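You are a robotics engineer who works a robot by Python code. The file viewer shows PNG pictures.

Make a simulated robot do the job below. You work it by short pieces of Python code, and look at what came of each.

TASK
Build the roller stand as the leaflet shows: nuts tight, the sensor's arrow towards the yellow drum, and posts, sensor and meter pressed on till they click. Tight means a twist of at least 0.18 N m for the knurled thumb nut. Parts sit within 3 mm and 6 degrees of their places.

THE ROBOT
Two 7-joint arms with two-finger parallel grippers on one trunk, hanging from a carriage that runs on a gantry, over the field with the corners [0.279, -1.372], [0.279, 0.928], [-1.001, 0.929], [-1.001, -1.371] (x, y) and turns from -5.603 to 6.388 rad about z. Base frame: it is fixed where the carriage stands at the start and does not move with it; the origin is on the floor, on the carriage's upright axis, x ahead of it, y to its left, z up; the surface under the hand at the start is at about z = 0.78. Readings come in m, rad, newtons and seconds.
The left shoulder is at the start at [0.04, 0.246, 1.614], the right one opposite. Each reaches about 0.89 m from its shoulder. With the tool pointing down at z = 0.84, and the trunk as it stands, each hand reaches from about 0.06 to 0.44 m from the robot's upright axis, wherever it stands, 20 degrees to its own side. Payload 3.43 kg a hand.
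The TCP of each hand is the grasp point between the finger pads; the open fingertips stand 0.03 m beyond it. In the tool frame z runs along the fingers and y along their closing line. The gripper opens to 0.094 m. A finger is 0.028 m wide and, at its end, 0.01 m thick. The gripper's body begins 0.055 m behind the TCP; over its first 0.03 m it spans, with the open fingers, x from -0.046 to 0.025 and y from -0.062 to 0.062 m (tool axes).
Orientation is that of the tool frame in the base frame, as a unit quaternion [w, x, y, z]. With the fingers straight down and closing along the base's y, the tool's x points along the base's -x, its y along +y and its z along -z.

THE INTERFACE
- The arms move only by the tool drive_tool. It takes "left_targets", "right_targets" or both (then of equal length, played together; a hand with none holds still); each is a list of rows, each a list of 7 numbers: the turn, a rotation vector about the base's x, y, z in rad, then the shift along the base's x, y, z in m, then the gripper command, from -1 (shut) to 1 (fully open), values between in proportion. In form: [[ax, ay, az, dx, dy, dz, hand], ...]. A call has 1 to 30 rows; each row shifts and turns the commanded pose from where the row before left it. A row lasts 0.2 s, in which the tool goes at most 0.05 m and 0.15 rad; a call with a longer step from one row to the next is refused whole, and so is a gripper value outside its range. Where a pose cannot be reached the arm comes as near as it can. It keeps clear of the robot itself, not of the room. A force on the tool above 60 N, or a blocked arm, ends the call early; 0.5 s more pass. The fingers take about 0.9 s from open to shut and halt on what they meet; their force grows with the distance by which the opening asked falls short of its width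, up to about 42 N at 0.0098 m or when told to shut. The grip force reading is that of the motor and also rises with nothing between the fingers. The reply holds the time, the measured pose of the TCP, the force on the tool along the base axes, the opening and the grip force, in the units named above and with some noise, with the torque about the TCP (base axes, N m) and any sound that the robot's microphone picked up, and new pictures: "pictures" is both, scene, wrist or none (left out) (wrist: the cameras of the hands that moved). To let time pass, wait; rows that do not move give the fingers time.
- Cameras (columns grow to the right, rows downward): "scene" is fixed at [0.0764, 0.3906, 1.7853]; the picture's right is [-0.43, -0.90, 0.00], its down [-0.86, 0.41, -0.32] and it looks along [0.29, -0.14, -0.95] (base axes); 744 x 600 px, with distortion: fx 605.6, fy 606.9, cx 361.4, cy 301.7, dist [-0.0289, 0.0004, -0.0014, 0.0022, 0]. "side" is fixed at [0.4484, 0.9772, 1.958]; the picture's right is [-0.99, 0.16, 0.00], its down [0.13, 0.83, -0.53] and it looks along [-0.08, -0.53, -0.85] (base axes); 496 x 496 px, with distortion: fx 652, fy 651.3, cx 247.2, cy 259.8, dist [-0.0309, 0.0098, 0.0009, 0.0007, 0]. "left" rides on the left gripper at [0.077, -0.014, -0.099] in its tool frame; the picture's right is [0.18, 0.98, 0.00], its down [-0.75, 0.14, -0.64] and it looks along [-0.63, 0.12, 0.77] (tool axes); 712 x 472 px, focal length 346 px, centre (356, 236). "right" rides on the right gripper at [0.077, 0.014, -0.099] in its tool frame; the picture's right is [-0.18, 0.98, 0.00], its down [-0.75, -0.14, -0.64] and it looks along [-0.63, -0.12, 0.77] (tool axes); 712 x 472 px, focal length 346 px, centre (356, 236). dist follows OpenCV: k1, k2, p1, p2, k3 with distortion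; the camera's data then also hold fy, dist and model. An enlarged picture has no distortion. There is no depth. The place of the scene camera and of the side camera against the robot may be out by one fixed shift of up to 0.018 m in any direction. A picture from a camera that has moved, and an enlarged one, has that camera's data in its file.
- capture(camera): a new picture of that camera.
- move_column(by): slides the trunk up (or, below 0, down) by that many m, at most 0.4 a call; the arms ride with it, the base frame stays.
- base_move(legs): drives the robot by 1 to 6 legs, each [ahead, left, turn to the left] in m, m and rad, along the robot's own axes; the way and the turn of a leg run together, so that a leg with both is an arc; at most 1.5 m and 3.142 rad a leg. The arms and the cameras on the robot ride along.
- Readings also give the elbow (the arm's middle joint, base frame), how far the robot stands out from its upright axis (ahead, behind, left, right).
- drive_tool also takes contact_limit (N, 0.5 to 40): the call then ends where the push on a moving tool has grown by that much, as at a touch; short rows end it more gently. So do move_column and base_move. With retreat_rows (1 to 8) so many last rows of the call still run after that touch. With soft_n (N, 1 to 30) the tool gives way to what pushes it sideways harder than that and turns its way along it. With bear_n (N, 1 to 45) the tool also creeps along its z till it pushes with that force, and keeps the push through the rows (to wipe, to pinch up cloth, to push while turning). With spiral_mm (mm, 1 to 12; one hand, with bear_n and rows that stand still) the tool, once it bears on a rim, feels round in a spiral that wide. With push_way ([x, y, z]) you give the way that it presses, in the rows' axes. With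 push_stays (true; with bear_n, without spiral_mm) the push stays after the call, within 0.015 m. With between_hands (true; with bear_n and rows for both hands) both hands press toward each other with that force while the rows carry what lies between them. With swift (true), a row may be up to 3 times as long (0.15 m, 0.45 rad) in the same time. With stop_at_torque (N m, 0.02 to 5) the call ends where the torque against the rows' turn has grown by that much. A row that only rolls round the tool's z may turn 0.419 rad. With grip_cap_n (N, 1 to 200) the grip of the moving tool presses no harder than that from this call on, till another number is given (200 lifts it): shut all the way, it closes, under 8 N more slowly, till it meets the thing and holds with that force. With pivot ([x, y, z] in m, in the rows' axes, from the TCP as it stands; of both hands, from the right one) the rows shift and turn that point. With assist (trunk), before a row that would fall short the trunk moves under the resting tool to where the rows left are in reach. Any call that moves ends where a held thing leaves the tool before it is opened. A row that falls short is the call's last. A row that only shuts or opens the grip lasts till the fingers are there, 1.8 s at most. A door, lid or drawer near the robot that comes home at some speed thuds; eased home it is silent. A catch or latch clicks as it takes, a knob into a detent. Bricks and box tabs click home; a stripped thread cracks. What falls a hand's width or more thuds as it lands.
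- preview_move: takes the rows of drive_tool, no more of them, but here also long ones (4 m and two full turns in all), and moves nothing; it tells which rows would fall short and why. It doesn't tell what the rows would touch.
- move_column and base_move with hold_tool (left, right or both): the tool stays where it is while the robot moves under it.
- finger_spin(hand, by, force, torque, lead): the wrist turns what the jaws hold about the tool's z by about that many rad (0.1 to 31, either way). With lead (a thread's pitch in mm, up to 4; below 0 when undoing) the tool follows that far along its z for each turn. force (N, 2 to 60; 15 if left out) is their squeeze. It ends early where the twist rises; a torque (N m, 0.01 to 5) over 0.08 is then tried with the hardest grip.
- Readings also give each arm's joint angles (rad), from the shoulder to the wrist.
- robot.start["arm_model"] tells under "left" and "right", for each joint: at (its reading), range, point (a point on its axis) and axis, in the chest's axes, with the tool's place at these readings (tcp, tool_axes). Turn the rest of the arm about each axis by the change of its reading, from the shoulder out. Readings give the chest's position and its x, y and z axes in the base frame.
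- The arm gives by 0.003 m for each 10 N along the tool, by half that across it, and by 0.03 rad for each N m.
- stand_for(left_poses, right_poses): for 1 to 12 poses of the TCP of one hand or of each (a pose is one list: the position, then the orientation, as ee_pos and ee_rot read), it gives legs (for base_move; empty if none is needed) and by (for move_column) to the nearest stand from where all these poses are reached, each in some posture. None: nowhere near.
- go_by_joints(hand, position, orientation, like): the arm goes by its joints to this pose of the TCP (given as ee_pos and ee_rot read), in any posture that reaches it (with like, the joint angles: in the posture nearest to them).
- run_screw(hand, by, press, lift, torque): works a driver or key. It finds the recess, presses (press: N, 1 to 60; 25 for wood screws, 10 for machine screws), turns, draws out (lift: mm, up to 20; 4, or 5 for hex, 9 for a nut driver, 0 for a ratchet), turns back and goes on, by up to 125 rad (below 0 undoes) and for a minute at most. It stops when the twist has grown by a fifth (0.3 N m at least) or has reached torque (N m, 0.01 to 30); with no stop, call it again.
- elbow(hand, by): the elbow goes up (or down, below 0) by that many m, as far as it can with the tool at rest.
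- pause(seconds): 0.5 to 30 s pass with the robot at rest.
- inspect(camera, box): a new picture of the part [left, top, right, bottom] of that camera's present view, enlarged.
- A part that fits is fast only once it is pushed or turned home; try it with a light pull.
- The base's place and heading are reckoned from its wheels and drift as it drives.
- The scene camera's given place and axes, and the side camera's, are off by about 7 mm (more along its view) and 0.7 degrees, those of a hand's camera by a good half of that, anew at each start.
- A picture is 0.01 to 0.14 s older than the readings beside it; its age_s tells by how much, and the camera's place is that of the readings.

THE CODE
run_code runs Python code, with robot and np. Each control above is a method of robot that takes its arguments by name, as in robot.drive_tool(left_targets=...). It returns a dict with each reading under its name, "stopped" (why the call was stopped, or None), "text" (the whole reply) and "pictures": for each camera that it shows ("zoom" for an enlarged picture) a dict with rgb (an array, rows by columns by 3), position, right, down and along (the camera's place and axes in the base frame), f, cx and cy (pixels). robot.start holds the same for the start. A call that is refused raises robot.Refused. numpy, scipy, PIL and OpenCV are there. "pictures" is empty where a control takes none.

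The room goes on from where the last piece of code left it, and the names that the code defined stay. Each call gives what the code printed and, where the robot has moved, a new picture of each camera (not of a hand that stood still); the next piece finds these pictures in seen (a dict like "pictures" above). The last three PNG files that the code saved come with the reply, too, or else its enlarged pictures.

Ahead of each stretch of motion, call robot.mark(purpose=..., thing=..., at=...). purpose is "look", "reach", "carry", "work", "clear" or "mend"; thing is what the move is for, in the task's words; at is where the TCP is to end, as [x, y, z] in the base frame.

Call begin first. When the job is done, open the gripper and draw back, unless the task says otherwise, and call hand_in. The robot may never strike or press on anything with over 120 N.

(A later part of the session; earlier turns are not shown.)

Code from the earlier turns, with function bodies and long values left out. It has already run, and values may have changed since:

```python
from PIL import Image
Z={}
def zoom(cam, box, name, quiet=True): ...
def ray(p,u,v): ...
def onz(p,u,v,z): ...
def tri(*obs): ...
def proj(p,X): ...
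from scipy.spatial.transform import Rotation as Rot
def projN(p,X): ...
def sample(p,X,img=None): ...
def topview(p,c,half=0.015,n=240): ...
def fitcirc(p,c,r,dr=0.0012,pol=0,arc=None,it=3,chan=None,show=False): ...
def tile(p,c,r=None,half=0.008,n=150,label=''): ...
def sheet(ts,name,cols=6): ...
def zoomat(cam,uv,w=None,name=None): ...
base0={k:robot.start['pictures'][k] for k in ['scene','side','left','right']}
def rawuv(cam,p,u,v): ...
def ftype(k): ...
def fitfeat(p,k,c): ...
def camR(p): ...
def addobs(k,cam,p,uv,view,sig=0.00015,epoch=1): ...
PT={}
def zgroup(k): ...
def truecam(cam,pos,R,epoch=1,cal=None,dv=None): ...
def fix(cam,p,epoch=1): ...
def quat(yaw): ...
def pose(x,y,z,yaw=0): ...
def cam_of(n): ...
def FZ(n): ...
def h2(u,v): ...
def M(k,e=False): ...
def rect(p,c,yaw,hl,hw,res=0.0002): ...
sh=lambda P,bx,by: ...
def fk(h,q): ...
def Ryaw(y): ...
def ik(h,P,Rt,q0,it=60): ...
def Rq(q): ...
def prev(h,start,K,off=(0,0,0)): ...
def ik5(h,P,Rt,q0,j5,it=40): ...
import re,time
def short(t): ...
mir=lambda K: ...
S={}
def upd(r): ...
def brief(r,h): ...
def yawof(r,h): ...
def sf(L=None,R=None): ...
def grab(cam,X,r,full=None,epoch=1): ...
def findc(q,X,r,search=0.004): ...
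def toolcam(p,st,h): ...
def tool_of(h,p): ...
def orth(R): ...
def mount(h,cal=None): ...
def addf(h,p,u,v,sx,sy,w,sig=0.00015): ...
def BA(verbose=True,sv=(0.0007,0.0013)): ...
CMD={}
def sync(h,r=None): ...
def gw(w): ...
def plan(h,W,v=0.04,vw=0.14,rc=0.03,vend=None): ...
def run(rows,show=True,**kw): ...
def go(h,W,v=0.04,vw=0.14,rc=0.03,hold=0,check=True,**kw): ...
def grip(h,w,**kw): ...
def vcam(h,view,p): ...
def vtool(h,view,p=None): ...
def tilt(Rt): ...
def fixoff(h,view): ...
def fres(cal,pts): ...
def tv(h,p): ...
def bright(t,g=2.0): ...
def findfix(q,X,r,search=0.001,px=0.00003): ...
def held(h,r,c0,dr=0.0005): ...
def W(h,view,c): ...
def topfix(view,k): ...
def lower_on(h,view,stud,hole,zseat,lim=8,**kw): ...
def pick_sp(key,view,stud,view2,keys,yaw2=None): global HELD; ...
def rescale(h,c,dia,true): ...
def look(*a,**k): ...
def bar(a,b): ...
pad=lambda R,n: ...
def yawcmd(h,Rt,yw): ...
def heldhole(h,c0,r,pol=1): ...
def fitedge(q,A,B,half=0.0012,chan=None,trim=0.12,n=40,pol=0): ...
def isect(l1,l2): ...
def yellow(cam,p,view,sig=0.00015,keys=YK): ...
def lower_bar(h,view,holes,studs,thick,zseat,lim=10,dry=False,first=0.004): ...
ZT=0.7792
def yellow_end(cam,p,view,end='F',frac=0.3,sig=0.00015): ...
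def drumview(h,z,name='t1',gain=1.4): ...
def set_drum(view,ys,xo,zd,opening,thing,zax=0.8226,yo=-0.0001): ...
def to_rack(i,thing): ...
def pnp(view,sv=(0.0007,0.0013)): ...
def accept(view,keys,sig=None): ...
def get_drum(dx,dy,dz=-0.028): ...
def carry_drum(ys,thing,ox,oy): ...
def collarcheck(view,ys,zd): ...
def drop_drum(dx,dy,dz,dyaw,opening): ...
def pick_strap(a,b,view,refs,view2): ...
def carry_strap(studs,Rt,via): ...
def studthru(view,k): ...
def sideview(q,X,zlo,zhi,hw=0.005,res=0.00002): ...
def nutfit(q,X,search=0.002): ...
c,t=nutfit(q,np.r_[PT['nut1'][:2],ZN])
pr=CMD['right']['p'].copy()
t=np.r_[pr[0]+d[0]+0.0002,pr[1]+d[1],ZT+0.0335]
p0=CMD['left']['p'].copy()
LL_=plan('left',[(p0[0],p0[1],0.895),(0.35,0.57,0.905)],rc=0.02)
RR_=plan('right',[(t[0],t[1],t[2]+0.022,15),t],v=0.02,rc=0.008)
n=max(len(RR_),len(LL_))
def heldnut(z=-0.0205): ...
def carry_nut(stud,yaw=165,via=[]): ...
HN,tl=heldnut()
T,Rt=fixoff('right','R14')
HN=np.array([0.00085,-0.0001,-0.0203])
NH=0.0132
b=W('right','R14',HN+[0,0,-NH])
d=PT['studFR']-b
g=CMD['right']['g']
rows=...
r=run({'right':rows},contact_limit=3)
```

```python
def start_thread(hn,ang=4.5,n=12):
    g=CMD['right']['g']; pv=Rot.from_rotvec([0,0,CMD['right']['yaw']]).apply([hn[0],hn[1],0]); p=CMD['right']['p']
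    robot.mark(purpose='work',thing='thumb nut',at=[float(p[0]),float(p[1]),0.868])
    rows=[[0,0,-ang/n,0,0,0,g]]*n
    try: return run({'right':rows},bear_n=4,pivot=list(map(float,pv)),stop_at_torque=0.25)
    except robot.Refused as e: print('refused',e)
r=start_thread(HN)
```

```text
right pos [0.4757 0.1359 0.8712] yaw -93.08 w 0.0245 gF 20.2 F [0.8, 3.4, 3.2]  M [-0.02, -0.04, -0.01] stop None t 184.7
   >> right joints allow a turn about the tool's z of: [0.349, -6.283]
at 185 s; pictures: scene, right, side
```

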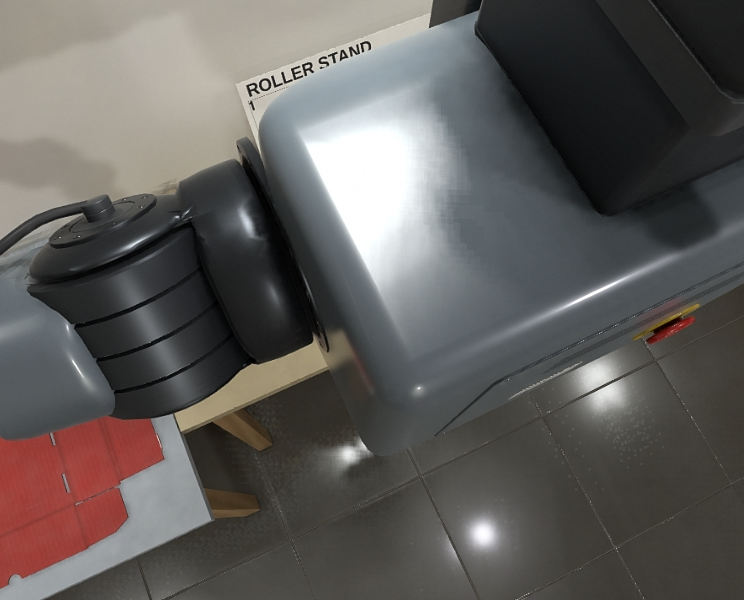

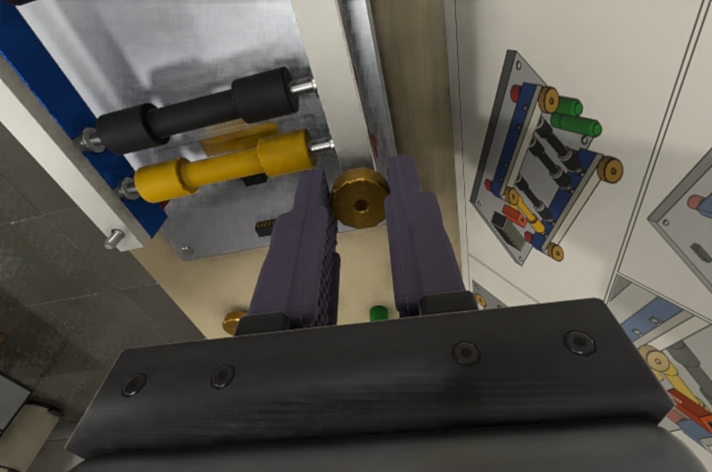

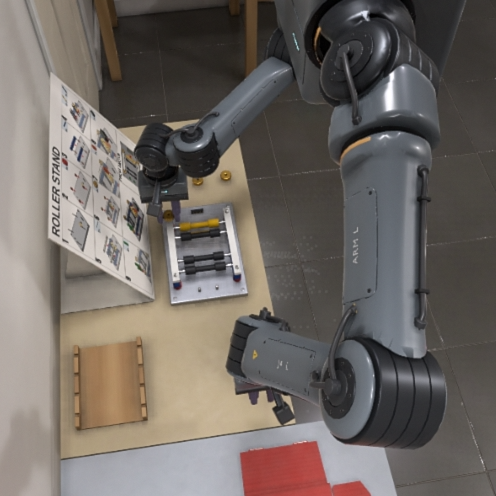

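```python
ts=look('right','R15',['studNR','scrNR'],name='t2'); accept('R15',['studNR','scrNR']); pnp('R15'); T,Rt=fixoff('right','R15')
HN2,tl=heldnut(-0.0203); print('nut top',W('right','R15',HN2))
r=upd(robot.finger_spin(hand='right',by=31,force=15,torque=0.26,lead=0.8)); print(r['text'])
```

```text
R15 scrNR d [-0.55 -1.34] dia 7.0 e 0.04
R15 studNR d [ 0.26 -0.92] dia 3.0 e 0.00
R15 dv [-0.1  0.8  0.   0.7 -0.3 -0.1] sd [0.5 0.4 0.5 1.2 1.2 1.2] res {'studNR': 1.0, 'scrNR': 1.6}
true tcp [0.4764 0.1371 0.8713] tilt mrad, yaw [-2.9 -0.7] -93.03 off mm [0.59 1.22 0.15]
nut in hand [  0.35   0.   -20.3 ]
nut top [0.4763 0.1368 0.851 ]
clock: 253.3
left_ee_pos: [0.3514, 0.5715, 0.9034]
left_ee_rot: [0.001, 0.705, 0.709, -0.001]
left_wrist_force: [-0.2, 0.6, -0.3]
left_mean force: [0.19, -0.1, 0.15]
left_moment: [-0.01, 0.01, 0.0]
left_width: 0.0179
left_gripper_force: 0.0
left_joint angles: [0.785, 1.326, -1.927, 2.054, -0.539, -0.599, 0.426]
left_elbow: [0.2827, 0.7732, 1.3765]
right_ee_pos: [0.4761, 0.1358, 0.8688]
right_ee_rot: [-0.004, 0.74, 0.673, -0.008]
right_wrist_force: [0.9, 0.6, 0.0]
right_mean force: [0.4, 0.85, -0.08]
right_moment: [0.0, -0.04, 0.0]
right_width: 0.0388
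right_gripper_force: 0.0
right_joint angles: [-0.14, -0.056, -0.654, 1.569, 1.089, -1.431, 1.227]
right_elbow: [0.1876, -0.0027, 1.126]
trunk travel left (down, up): [-0.615, 0.166]
robot x, y, heading: [0.1717, 0.2036, -0.004]
stands out: [0.358, 0.094, 0.642, 0.312]
chest position: [0.1722, 0.2046, 1.4626]
chest axes: [[1.0, 0.0007, 0.0], [-0.0007, 1.0, 0.0], [0.0, 0.0, 1.0]]
stops so far: 2
fingers rolled: 18.85
strokes: 7
at 253 s; pictures: scene, right, side, t2.png
```

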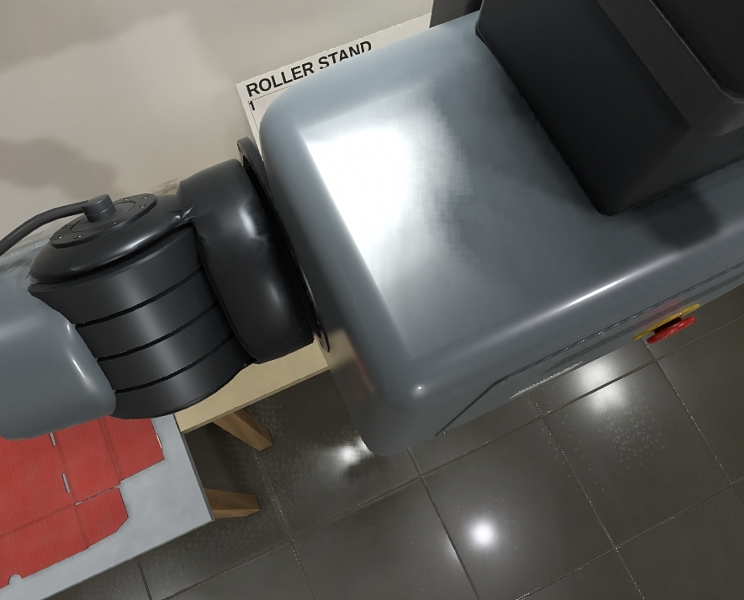

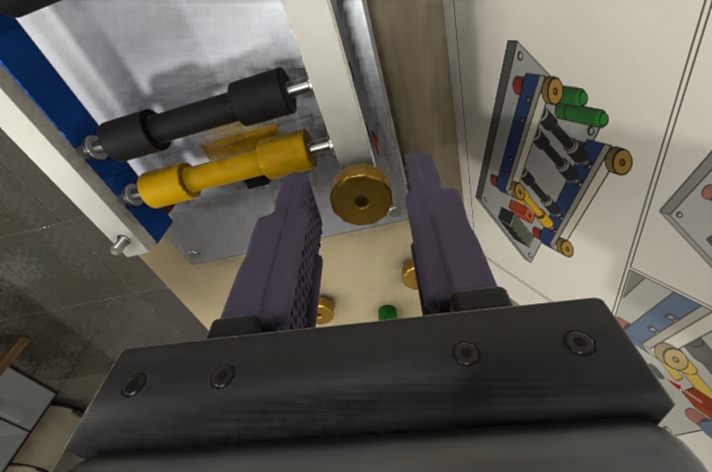

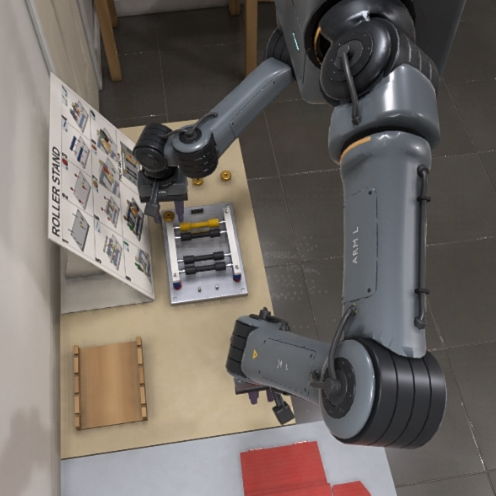

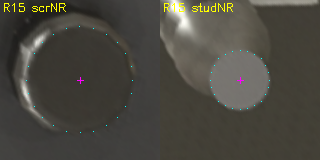

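```python
def nutheight(stud,z0=0.849,name='t1'):
    X=np.r_[PT[stud][:2],z0]; p=zoomat('side',proj(fix('side',base0['side']),X),60); q=fix('side',p)
    c,rr,e=fitcirc(q,findc(q,X,0.0122,0.004),0.0122,0.0008); o,d=ray(q,*proj(q,c)); z=c[2]+(X[1]-c[1])*d[2]/d[1]
    print(stud,'nut rim z %.4f (on the table: %.4f) dia %.1f'%(z,PT['nut3'][2],rr*2e3),'-> base z %.4f'%(z-PT['nut3'][2]+ZT))
    return tile(q,c,[rr],half=0.02,n=250),p
t,p=nutheight('studFR'); sheet([t],'t1',1); Image.fromarray(p['rgb']).save('t2.png')
```

```text
studFR nut rim z 0.8483 (on the table: 0.7916) dia 24.3 -> base z 0.8359
at 253 s; pictures: t1.png, t2.png
```

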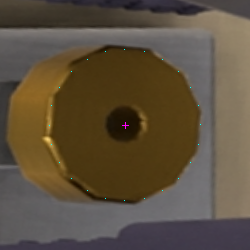

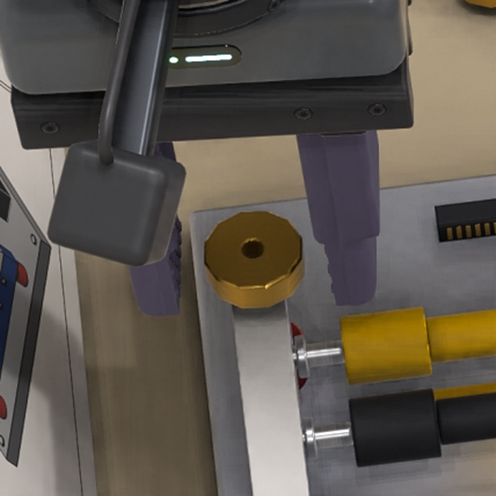

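```python
def spin(by,torque=0.26):
    r=upd(robot.finger_spin(hand='right',by=by,force=15,torque=torque,lead=0.8)); brief(r,'right'); print(r['right_ee_rot'])
    known=('clock','left_','right_','trunk','robot x','stands','chest','stops so')
    print('   >>',' | '.join(l for l in r['text'].split('\n') if not l.startswith(known)))
    y=CMD['right']['yaw']; sync('right'); CMD['right']['g']=gw(r['right_width']); return r
r=spin(18)
t,p=nutheight('studFR'); sheet([t],'t1',1)
```

```text
right pos [0.476  0.1362 0.8685] yaw 42.45 w 0.0394 gF 0.1 F [-0.2, 0.5, -0.3] [0.2, 0.07, 0.09] M [0.01, -0.01, 0.02] stop the twist at the wrist rose to the torque asked for t 288.6
[-0.006, -0.362, 0.932, -0.001]
   >> fingers rolled: 3.7 | strokes: 4 | stopped: the twist at the wrist rose to the torque asked for
studFR nut rim z 0.8481 (on the table: 0.7916) dia 24.6 -> base z 0.8357
at 289 s; pictures: scene, right, side, t1.png
```

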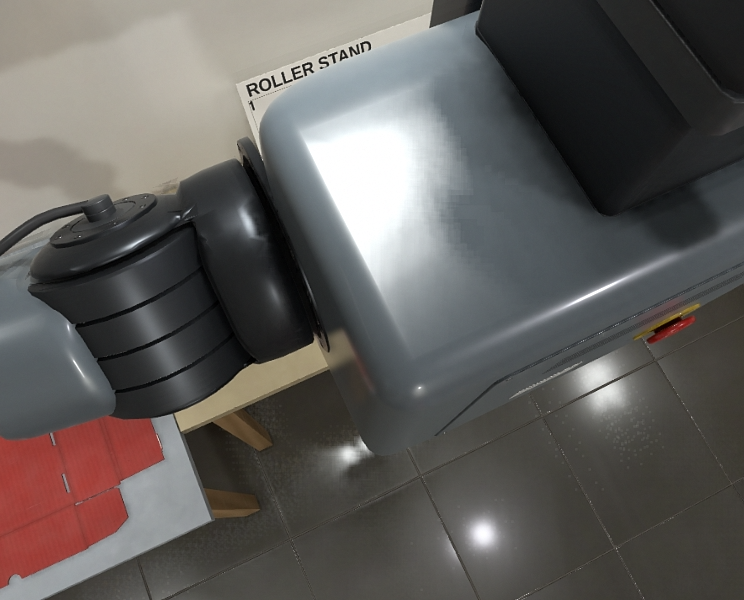

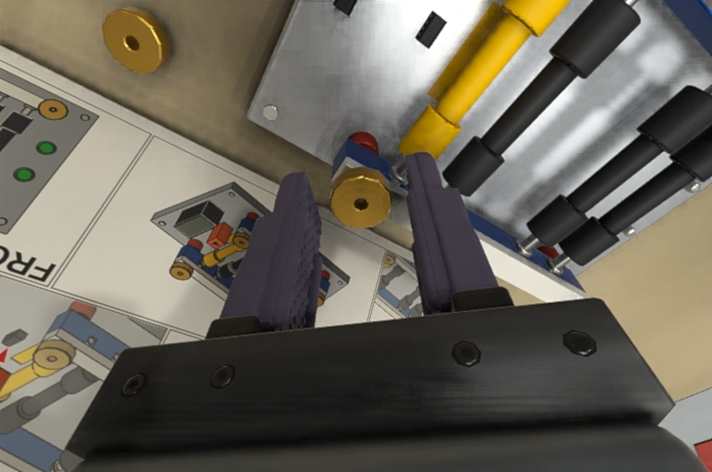

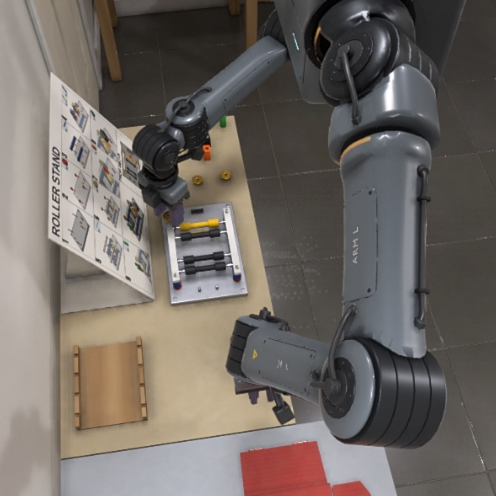

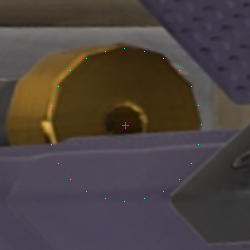

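```python
def to_nut(k,yaw=15,zc=0.893,via=[]):
    p0=CMD['right']['p'].copy(); x,y,_=PT[k]
    robot.mark(purpose='clear',thing='thumb nut',at=[float(p0[0]),float(p0[1]),zc])
    robot.mark(purpose='reach',thing='thumb nut',at=[float(x),float(y),0.813])
    r=go('right',[(p0[0],p0[1],zc)]+via+[(x,y,0.885,yaw,0.039),(x,y,0.838)],rc=0.015); print(r['right_ee_rot']); return r
r=to_nut('nut2')
ts=look('right','R16',['nut2','nut3','scrFR','nut4'],name='t2')
```

```text
right pos [0.4875 0.0225 0.8394] yaw 14.93 w 0.0394 gF 0.0 F [0.7, -1.3, -0.1]  M [-0.05, -0.01, 0.04] stop None t 290.4
   >> right joints allow a turn about the tool's z of: [1.745, -5.585]
[-0.006, -0.13, 0.992, -0.001]
R16 nut2 d [ 1.41 -0.5 ] dia 24.9 e 0.15
R16 scrFR d [ 1.23 -0.58] dia 8.2 e 0.07
at 290 s; pictures: scene, right, side, t2.png
```

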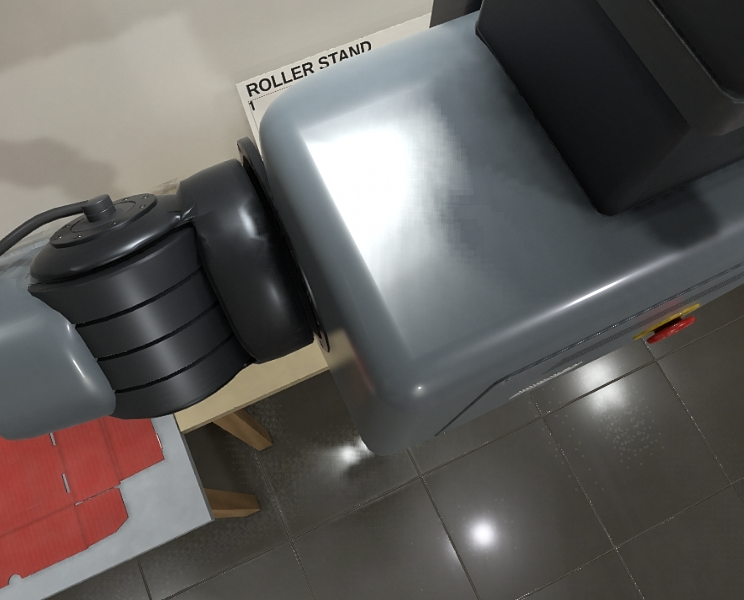

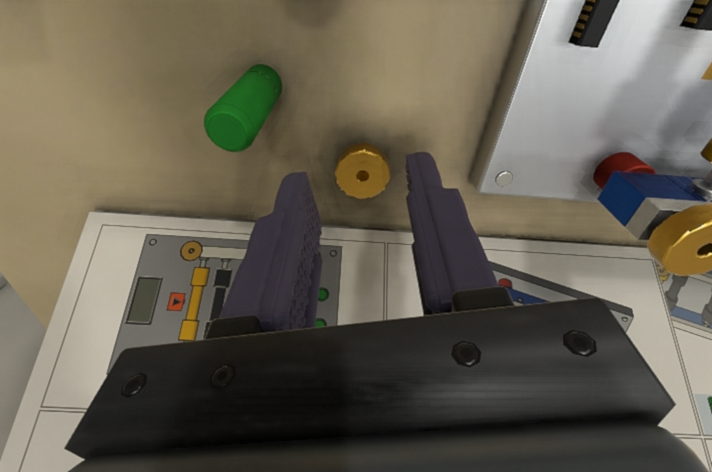

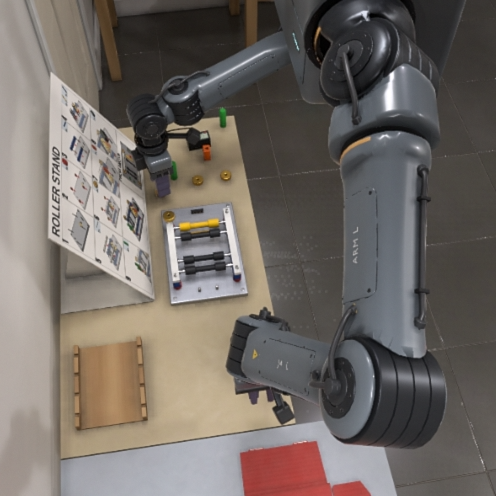

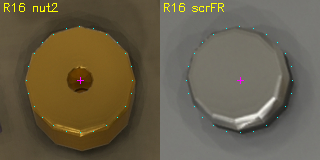

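```python
def levelvec(Rt):
    z=Rt[:,2]; return np.cross(z,[0,0,-1.])
def go(h,W_,v=0.04,vw=0.14,rc=0.03,hold=0,check=True,level=None,**kw):
    rows=plan(h,W_,v,vw,rc)
    if level is not None:
        m=max(1,len(rows)//2)
        for i in range(m): rows[i][0]+=float(level[0]/m); rows[i][1]+=float(level[1]/m)
    if check and len(rows)<=30:
        t=robot.preview_move(**{h+'_targets':rows})['text']
        if 'every row is in reach' not in t: raise RuntimeError(t)
    rows+= [[0.0]*6+[rows[-1][6]]]*hold
    return run({h:rows},**kw)
def nutpoly(q,X):
    """centre of the nut's top face: hole ring, checked by eye"""
    c=findfix(q,np.array(X,float),0.0039,0.0025,0.00005); c2=findfix(q,np.array(X,float),0.0032,0.0025,0.00005)
    return c,c2
def get_nut(k,view,refs):
    accept(view,[k],0.0003); accept(view,refs); pnp(view); T,Rt=fixoff('right',view)
    d=np.r_[PT[k][:2],ZT+0.0338]-T; t=CMD['right']['p']+d; print('shift',d*1e3)
    go('right',[(t[0],t[1],t[2]+0.014),t],v=0.02,rc=0.005,level=levelvec(Rt))
    r=grip('right',-1,grip_cap_n=20); assert 0.023<r['right_width']<0.027; print(r['right_ee_rot'])
get_nut('nut2','R16',['scrFR'])
r=carry_nut('studFL',via=[(0.47,0.13,0.90,90)])
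ts=look('right','R17',['studFL','studNL','studNR','scrFL','scrNL','pinF','pinN'],name='t2')
HN,tl=heldnut(); sheet([tl],'t1',1)
```

```text
R16 dv [-1.   0.5 -0.2  0.3  0.6  0.2] sd [0.4 0.3 0.5 1.2 1.2 1.3] res {'nut2': 0.6, 'scrFR': 0.4}
true tcp [0.4885 0.0224 0.8376] tilt mrad, yaw [-12.   -4.2] 15.02 off mm [-0.87 -0.86 -0.42]
shift [  0.5043   0.7321 -24.578 ]
right pos [0.4889 0.0237 0.814 ] yaw 14.95 w 0.0394 gF 0.0 F [0.0, 0.4, 0.5]  M [0.02, -0.05, -0.01] stop None t 291.3
   >> right joints allow a turn about the tool's z of: [1.396, -5.585]
right pos [0.4888 0.0238 0.8138] yaw 14.95 w 0.0244 gF 20.7 F [0.0, -0.7, -1.1] [-0.08, 0.29, 0.03] M [0.01, -0.03, -0.01] stop None t 292.9
   >> right joints allow a turn about the tool's z of: [1.396, -5.585]
[-0.001, -0.13, 0.991, -0.001]
right pos [0.4751 0.2801 0.902 ] yaw 165.18 w 0.0244 gF 20.3 F [-0.1, 0.0, -0.5]  M [0.03, 0.01, -0.04] stop None t 297.7
   >> right joints allow a turn about the tool's z of: [3.665, -3.491]
R17 scrFL d [ 1.05 -0.72] dia 8.1 e 0.07
R17 scrNL d [ 1.34 -0.48] dia 7.8 e 0.23
R17 studFL d [ 1.26 -0.69] dia 3.0 e 0.00
R17 studNL d [0.71 0.16] dia 3.0 e 0.00
R17 studNR d [ 1.92 -0.02] dia 3.0 e 0.00
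R17 pinF d [ 1.17 -0.69] dia 3.0 e 0.00
R17 pinN d [ 1.65 -0.63] dia 3.0 e 0.00
nut in hand [ -0.75  -0.05 -20.5 ]
at 298 s; pictures: scene, right, side, t2.png, t1.png
```

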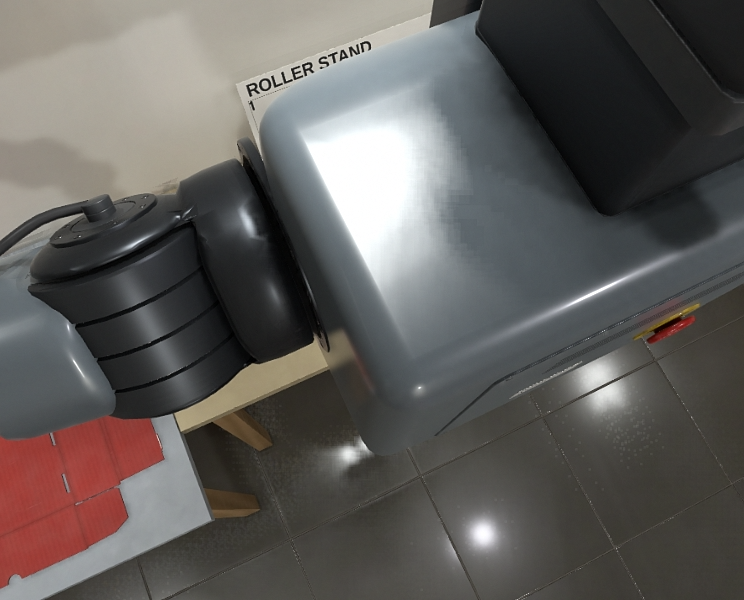

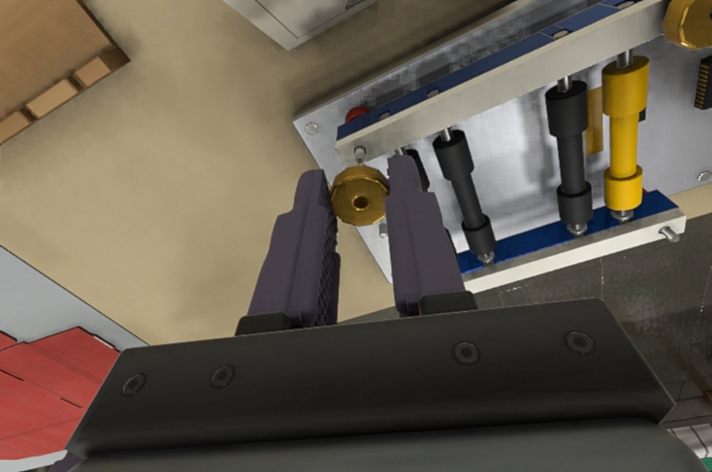

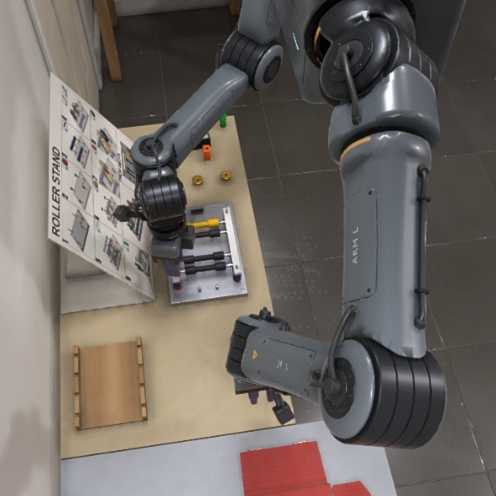

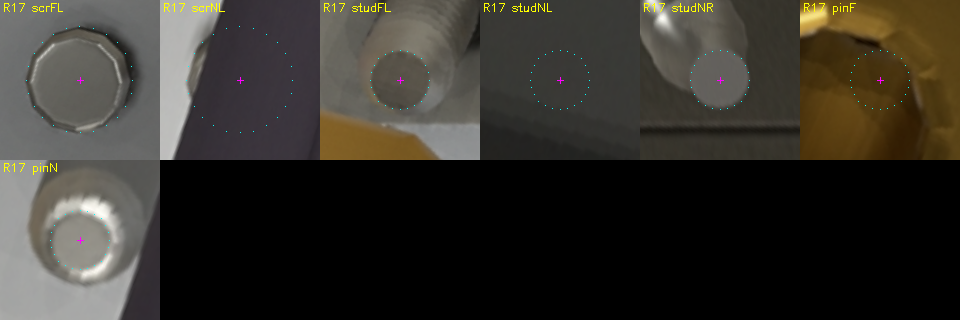

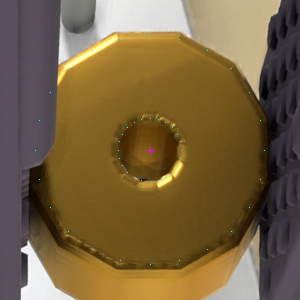

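```python
def set_nut(view,stud,hn):
    pnp(view); T,Rt=fixoff('right',view)
    b=W('right',view,hn+[0,0,-NH]); d=PT[stud]-b; print('shift',d*1e3); g=CMD['right']['g']; lv=levelvec(Rt)*0
    rows=[[0,0,0,float(d[0]),float(d[1]),-0.008,g],[0,0,0,0,0,-0.008,g],[0,0,0,0,0,float(d[2]+0.016+0.001),g]]+[[0,0,0,0,0,-0.0015,g]]*6
    r=run({'right':rows},contact_limit=3); zb=r['right_ee_pos'][2]+hn[2]-NH; print('nut base at',zb); return zb
accept('R17',['studFL','studNR','scrFL','pinN']); HN=np.array([-0.0007,-0.00005,-0.0208])
zb=set_nut('R17','studFL',HN)
if zb<0.8412:
    g=CMD['right']['g']; print(robot.preview_move(right_targets=[[0,0,-0.375,0,0,0,g]]*12)['text'])
```

```text
R17 dv [-0.8  0.4  0.6  0.2  0.7 -0.2] sd [0.2 0.3 0.3 1.1 1.1 0.9] res {'studFL': 0.3, 'studNR': 0.3, 'scrFL': 0.5, 'pinN': 0.7}
true tcp [0.4745 0.2807 0.9008] tilt mrad, yaw [-1.  -4.8] 165.14 off mm [-1.07  0.11  0.81]
shift [  0.3802   0.037  -22.8432]
right pos [0.4754 0.2806 0.8719] yaw 165.07 w 0.0244 gF 20.4 F [-0.1, 0.2, -0.2]  M [0.03, 0.01, -0.01] stop stopped in row 9 (right hand): the force on the tool changed by as much as was asked; the commanded pose now lies on the row's line, as far along as the tool got t 300.2
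   >> right joints allow a turn about the tool's z of: [3.142, -3.491] | stopped in row 9 (right hand): the force on the tool changed by as much as was asked; the commanded pose now lies on the row's line, as far along as the tool got
nut base at 0.8379
every row is in reach
at 300 s; pictures: scene, right, side
```

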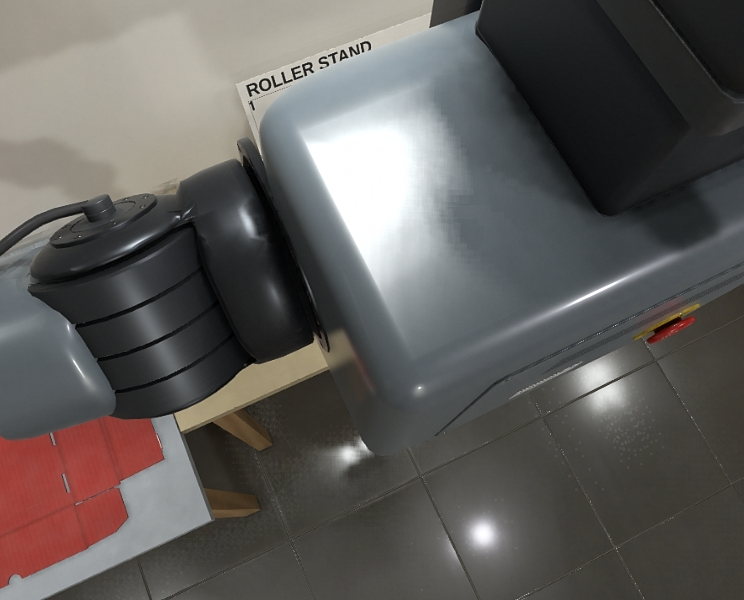

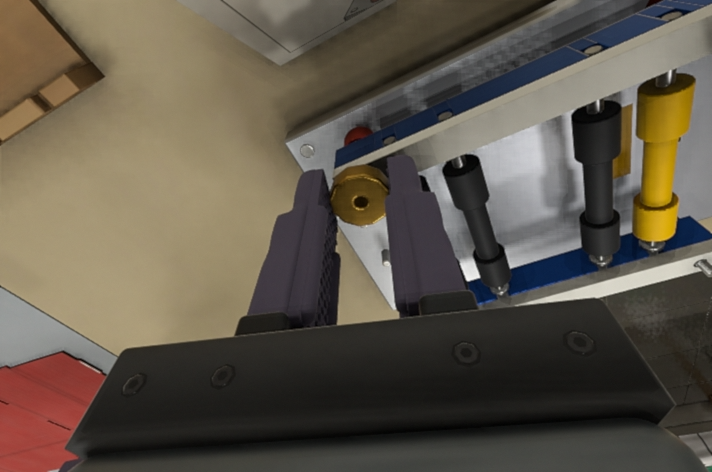

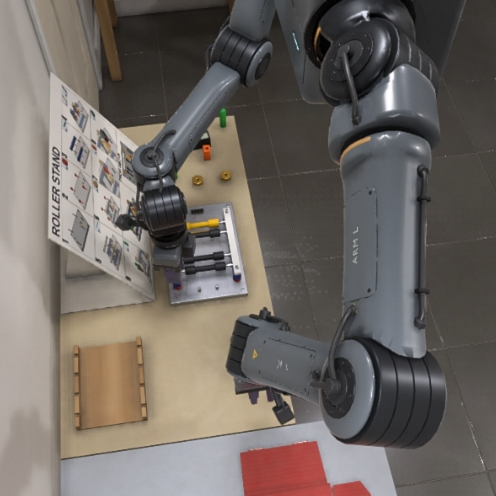

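```python
r=start_thread(HN,3.0,8)
if r and not r['stopped']:
    r=spin(31)
    t,p=nutheight('studFL'); sheet([t],'t1',1)
```

```text
right pos [0.4757 0.2804 0.8715] yaw -6.42 w 0.0244 gF 20.2 F [-3.0, -1.2, 3.9]  M [0.02, 0.02, 0.05] stop None t 302.4
   >> right joints allow a turn about the tool's z of: [0.0, -6.283]
right pos [0.4783 0.2795 0.8718] yaw 12.29 w 0.0388 gF 0.1 F [-0.1, -0.1, -0.5] [-0.58, 0.74, -0.79] M [-0.02, 0.0, 0.03] stop None t 362.9
[-0.003, -0.107, 0.994, -0.004]
   >> fingers rolled: 15.359 | strokes: 6
studFL nut rim z 0.8537 (on the table: 0.7916) dia 24.5 -> base z 0.8413
at 363 s; pictures: scene, right, side, t1.png
```

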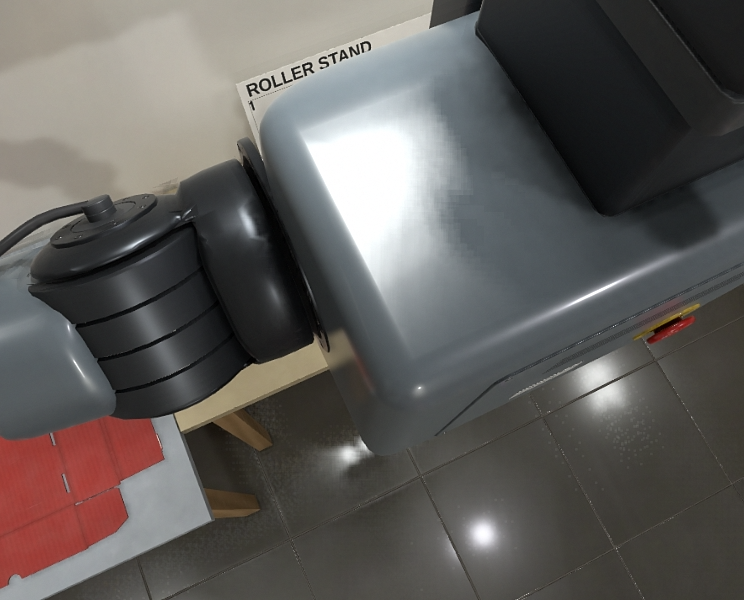

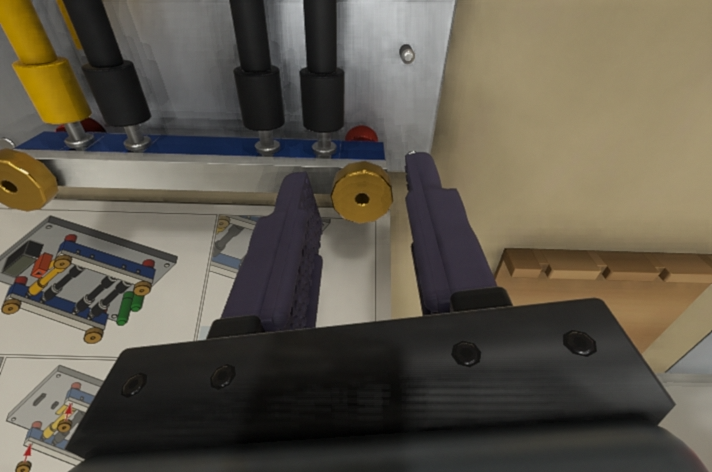

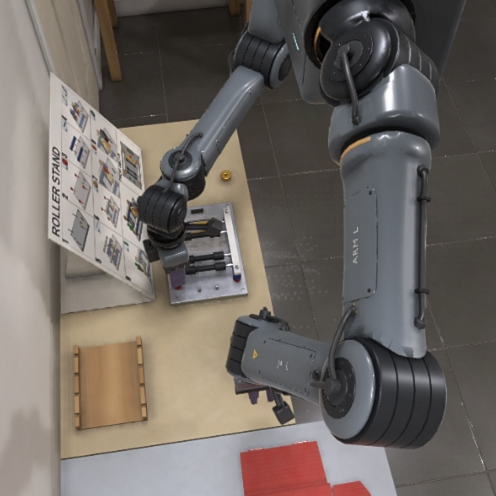

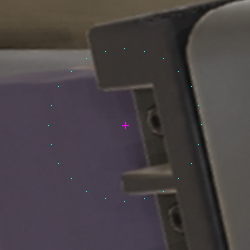

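```python
ts=look('right','R18',['pinF','scrFL','scrFR'],name='t2')
accept('R18',['pinF']); pnp('R18'); T,Rt=fixoff('right','R18')
ts=[]
for k,uv in[('studFL',(361,195)),('studFR',(40,180))]:
    p=zoomat('right',uv); q=vcam('right','R18',p)
    for z in(0.849,0.852):
        X=np.r_[PT[k][:2],z]; ts.append(bright(tile(q,X,[0.004,0.0116],half=0.016,n=320,label='%s %.3f'%(k,z)),1.3))
sheet(ts,'t1',4)
```

```text
R18 scrFL d [-0.45 -0.69] dia 8.3 e 0.14
R18 scrFR d [ 0.13 -1.14] dia 7.4 e 0.16
R18 pinF d [-0.39 -0.72] dia 3.0 e 0.00
R18 dv [ 0.3  0.6  0.1  0.3 -0.2  0. ] sd [0.3 0.3 0.7 1.2 1.2 1.3] res {'pinF': 0.3}
true tcp [0.477  0.2803 0.8708] tilt mrad, yaw [-5.3 -7.9] 12.16 off mm [-1.47  0.61 -0.98]
at 363 s; pictures: t2.png, t1.png
```

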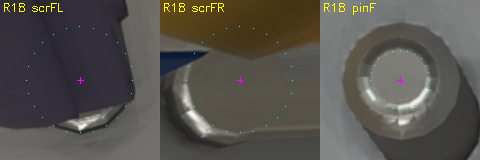

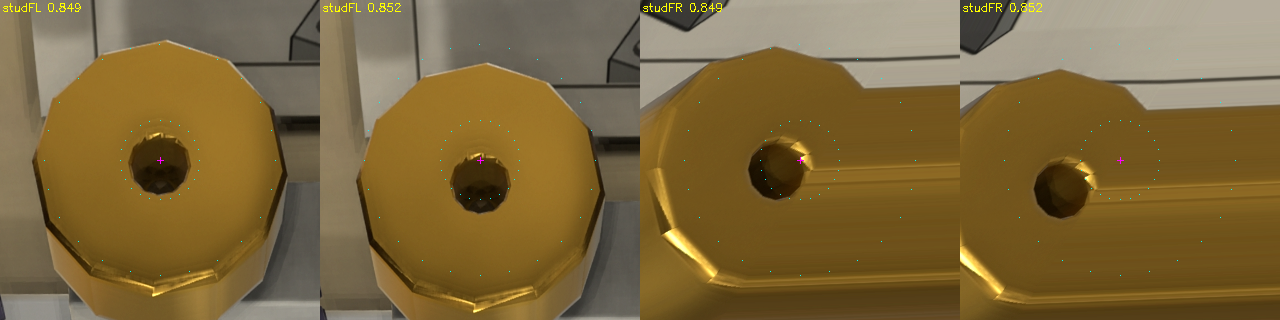

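```python
r=spin(20)
```

```text
right pos [0.4778 0.2795 0.8719] yaw -24.24 w 0.0386 gF 0.0 F [0.5, -0.4, 0.3] [0.01, 0.12, 0.13] M [-0.02, 0.01, 0.02] stop the twist at the wrist rose to the torque asked for t 439.2
[0.001, 0.21, 0.978, -0.004]
   >> fingers rolled: 16.266 | strokes: 7 | stopped: the twist at the wrist rose to the torque asked for
at 439 s; pictures: scene, right, side
```

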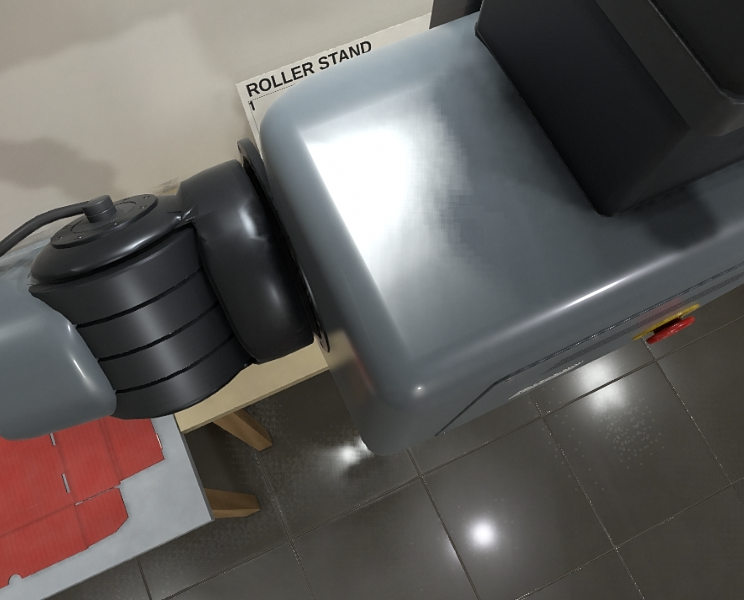

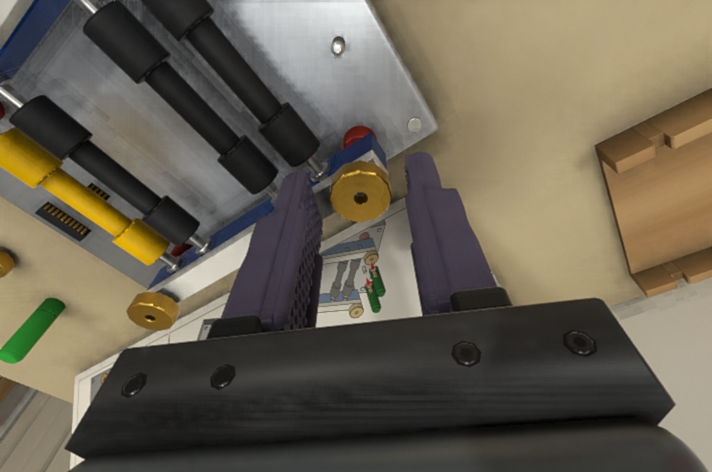

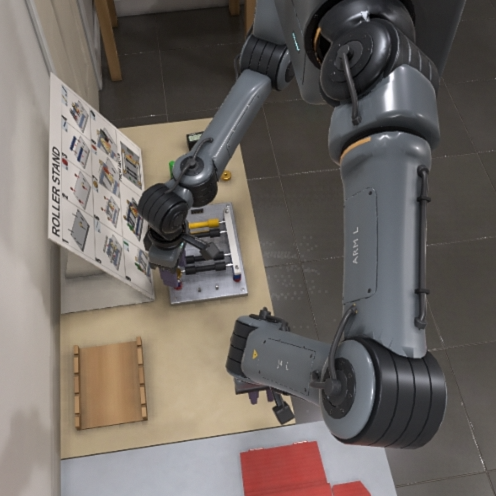

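```python
def to_nut(k,yaw=15,zc=0.896,via=[]):
    p0=CMD['right']['p'].copy(); x,y,_=PT[k]; lv=levelvec(Rq(S['right_ee_rot']).as_matrix())
    robot.mark(purpose='reach',thing='thumb nut',at=[float(x),float(y),0.813])
    r=go('right',[(p0[0],p0[1],zc)]+via+[(x,y,0.888,yaw,0.039),(x,y,0.838)],rc=0.015,level=lv); print(r['right_ee_rot']); return r
r=to_nut('nut3')
ts=look('right','R19',['nut3','nut4','scrNR','scrFR','studNR'],name='t2')
a,p=nutheight('studFL'); b,p=nutheight('studFR'); sheet([a,b],'t1',2)
zoom('side',[150,200,230,300],'si_t')
```

```text
right pos [0.4025 0.0001 0.8388] yaw 15.29 w 0.0386 gF 0.0 F [-0.7, 0.1, 0.4]  M [-0.03, 0.0, 0.0] stop None t 441.9
   >> right joints allow a turn about the tool's z of: [1.92, -5.411]
[0.001, -0.133, 0.991, 0.001]
R19 nut3 d [-0.79  0.19] dia 25.2 e 0.12
R19 scrNR d [-0.32  0.08] dia 8.1 e 0.07
R19 scrFR d [2.47 1.  ] dia 7.9 e 0.20
studFL nut rim z 0.8479 (on the table: 0.7916) dia 24.5 -> base z 0.8355
studFR nut rim z 0.8478 (on the table: 0.7916) dia 24.6 -> base z 0.8354
at 442 s; pictures: scene, right, side, t2.png, t1.png, si_t.png
```

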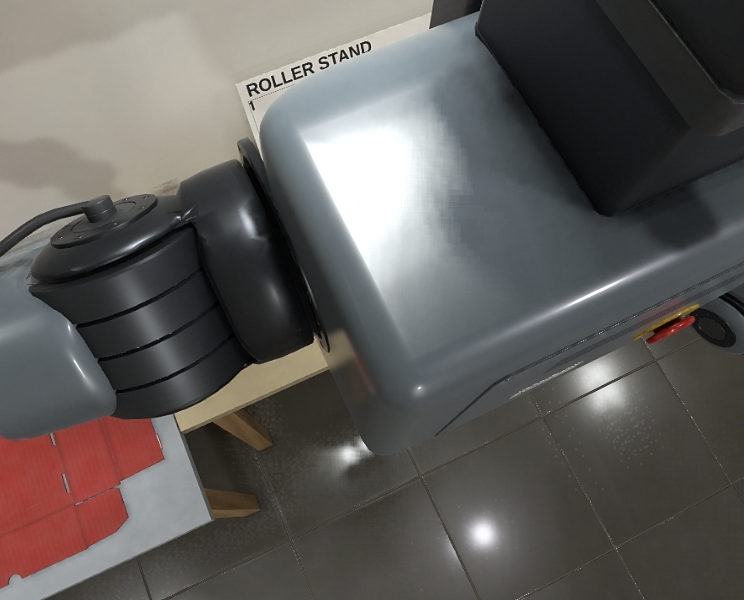

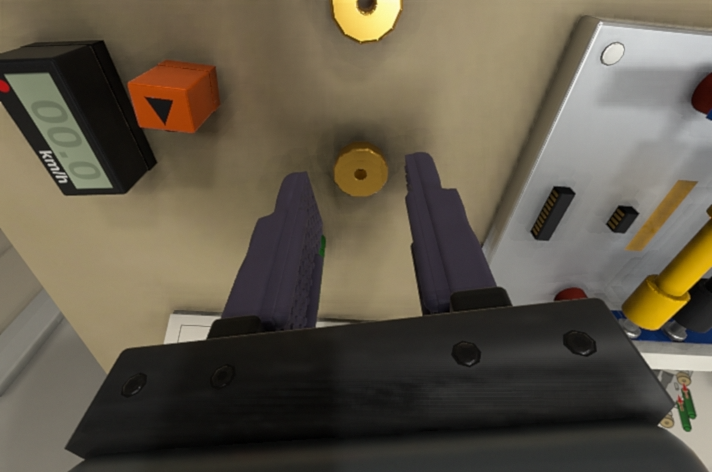

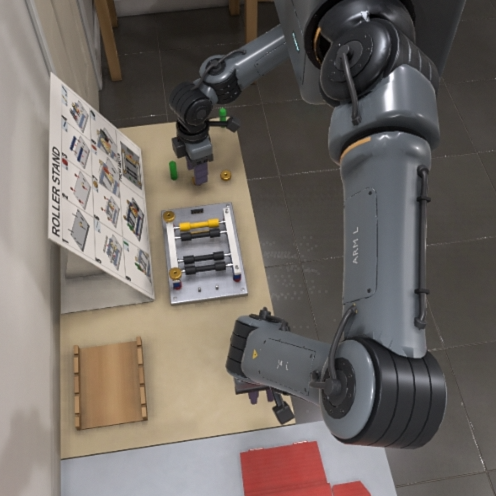

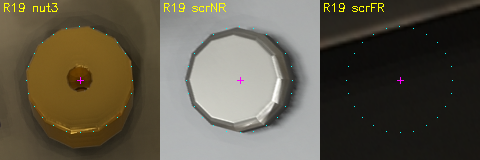

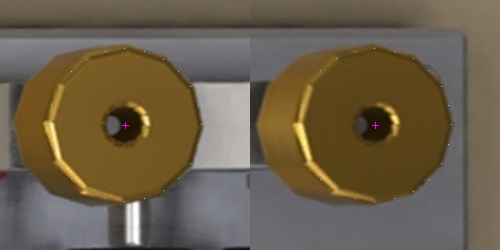

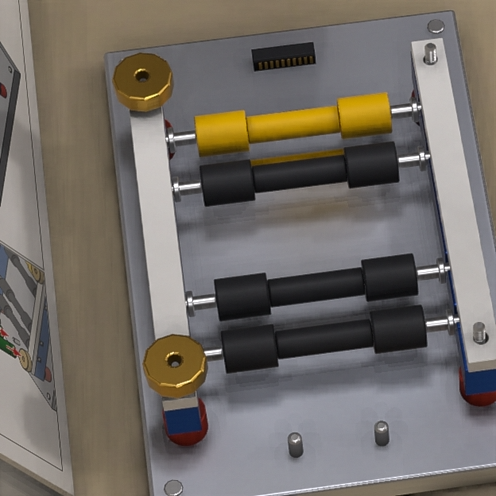

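```python
Z['r19_sensor']=zoomat('right',(172,97),130); Z['r19_meter']=zoomat('right',(85,118),250)
get_nut('nut3','R19',['scrNR'])
r=carry_nut('studNL',via=[(0.375,0.13,0.90,90)])
ts=look('right','R20',['studNL','studNR','scrFL','scrNL','scrNR','pinF','pinN'],name='t2')
HN,tl=heldnut(); sheet([tl],'t1',1)
```

```text
R19 dv [ 0.3 -0.2  0.3 -0.2 -0.3  0.2] sd [0.3 0.3 0.4 1.2 1.2 1.2] res {'nut3': 0.7, 'scrNR': 0.3}
true tcp [0.4018 0.0007 0.8381] tilt mrad, yaw [1.  1.5] 15.32 off mm [-0.77 -0.01  0.09]
shift [  0.8026   0.053  -25.0934]
right pos [0.4031 0.0018 0.814 ] yaw 15.29 w 0.0386 gF 0.1 F [0.1, 0.5, -0.7]  M [0.01, 0.03, -0.02] stop None t 442.7
   >> right joints allow a turn about the tool's z of: [1.745, -5.411]
right pos [0.4017 0.0033 0.8133] yaw 15.17 w 0.0249 gF 17.9 F [1.1, -0.7, 0.1] [-0.06, 0.06, 0.08] M [0.02, 0.01, 0.0] stop None t 444.2
   >> right joints allow a turn about the tool's z of: [1.745, -5.411]
[-0.001, -0.132, 0.991, -0.002]
right pos [0.3502 0.2806 0.901 ] yaw 165.07 w 0.0249 gF 17.9 F [1.1, 0.6, 0.3]  M [-0.01, 0.02, 0.03] stop None t 449.0
   >> right joints allow a turn about the tool's z of: [5.934, -2.443]
R20 scrNL d [0.27 0.84] dia 8.1 e 0.06
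R20 studNL d [0.21 0.69] dia 3.0 e 0.00
R20 pinN d [0.51 0.93] dia 3.0 e 0.00
nut in hand [ -0.2   -0.05 -20.5 ]
at 449 s; pictures: scene, right, side, t2.png, t1.png
```

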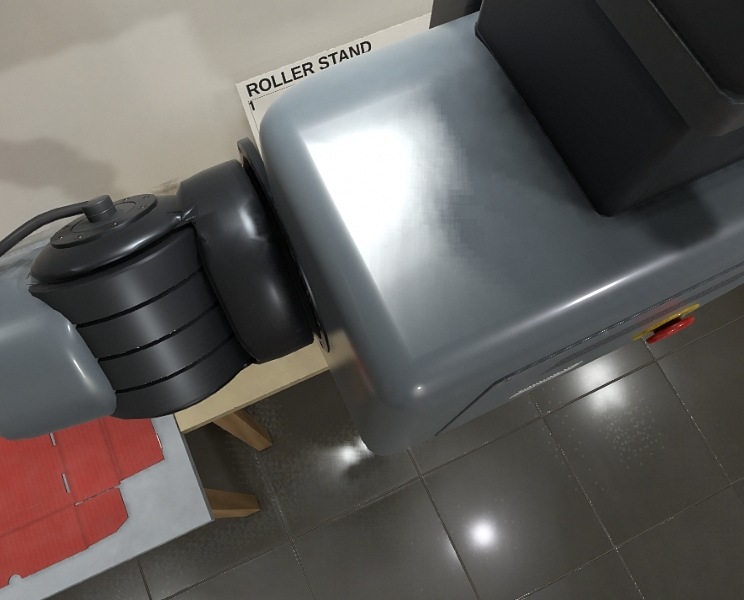

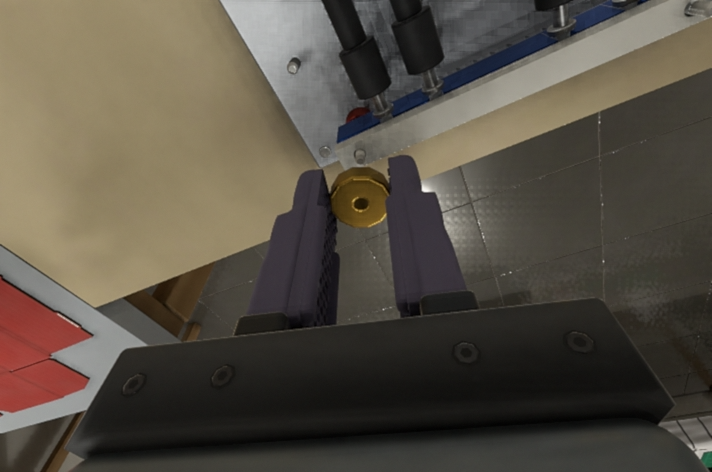

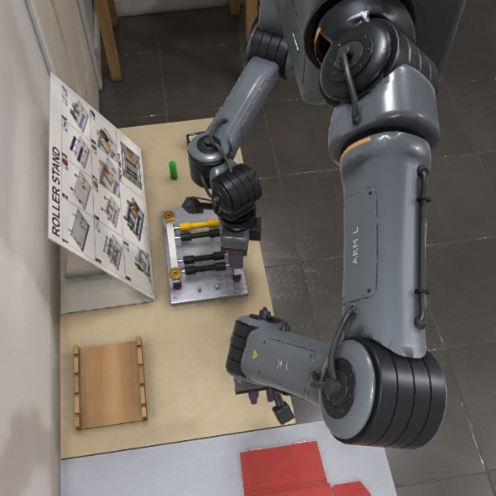

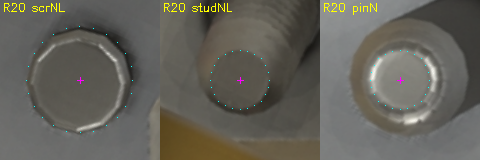

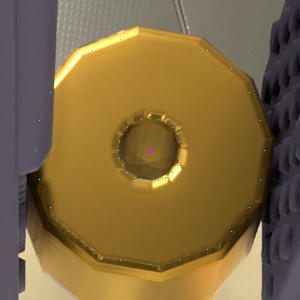

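```python
accept('R20',['studNL','scrNL','pinN']); HN=np.array([-0.0002,-0.00005,-0.0204])
zb=set_nut('R20','studNL',HN)
def turnroom():
    return S.get("right joints allow a turn about the tool's z of")
print(turnroom(),[k for k in S if 'allow' in k])
```

```text
R20 dv [-0.4 -0.6 -0.4 -0.6  0.3  0. ] sd [0.3 0.3 0.5 1.2 1.2 1.3] res {'studNL': 0.4, 'scrNL': 0.2, 'pinN': 0.8}
true tcp [0.35   0.2805 0.8999] tilt mrad, yaw [ 6.2 -1.5] 165.19 off mm [-1.2   0.26 -0.1 ]
shift [  0.9752  -0.2569 -22.3354]
right pos [0.353  0.2809 0.8721] yaw 164.94 w 0.0249 gF 18.2 F [-0.2, -0.2, 0.3]  M [0.0, -0.04, 0.0] stop stopped in row 9 (right hand): the force on the tool changed by as much as was asked; the commanded pose now lies on the row's line, as far along as the tool got t 451.6
   >> right joints allow a turn about the tool's z of: [4.712, -3.665] | stopped in row 9 (right hand): the force on the tool changed by as much as was asked; the commanded pose now lies on the row's line, as far along as the tool got
nut base at 0.8385
[4.712, -3.665] ["right joints allow a turn about the tool's z of", "left joints allow a turn about the tool's z of"]
at 452 s; pictures: scene, right, side
```

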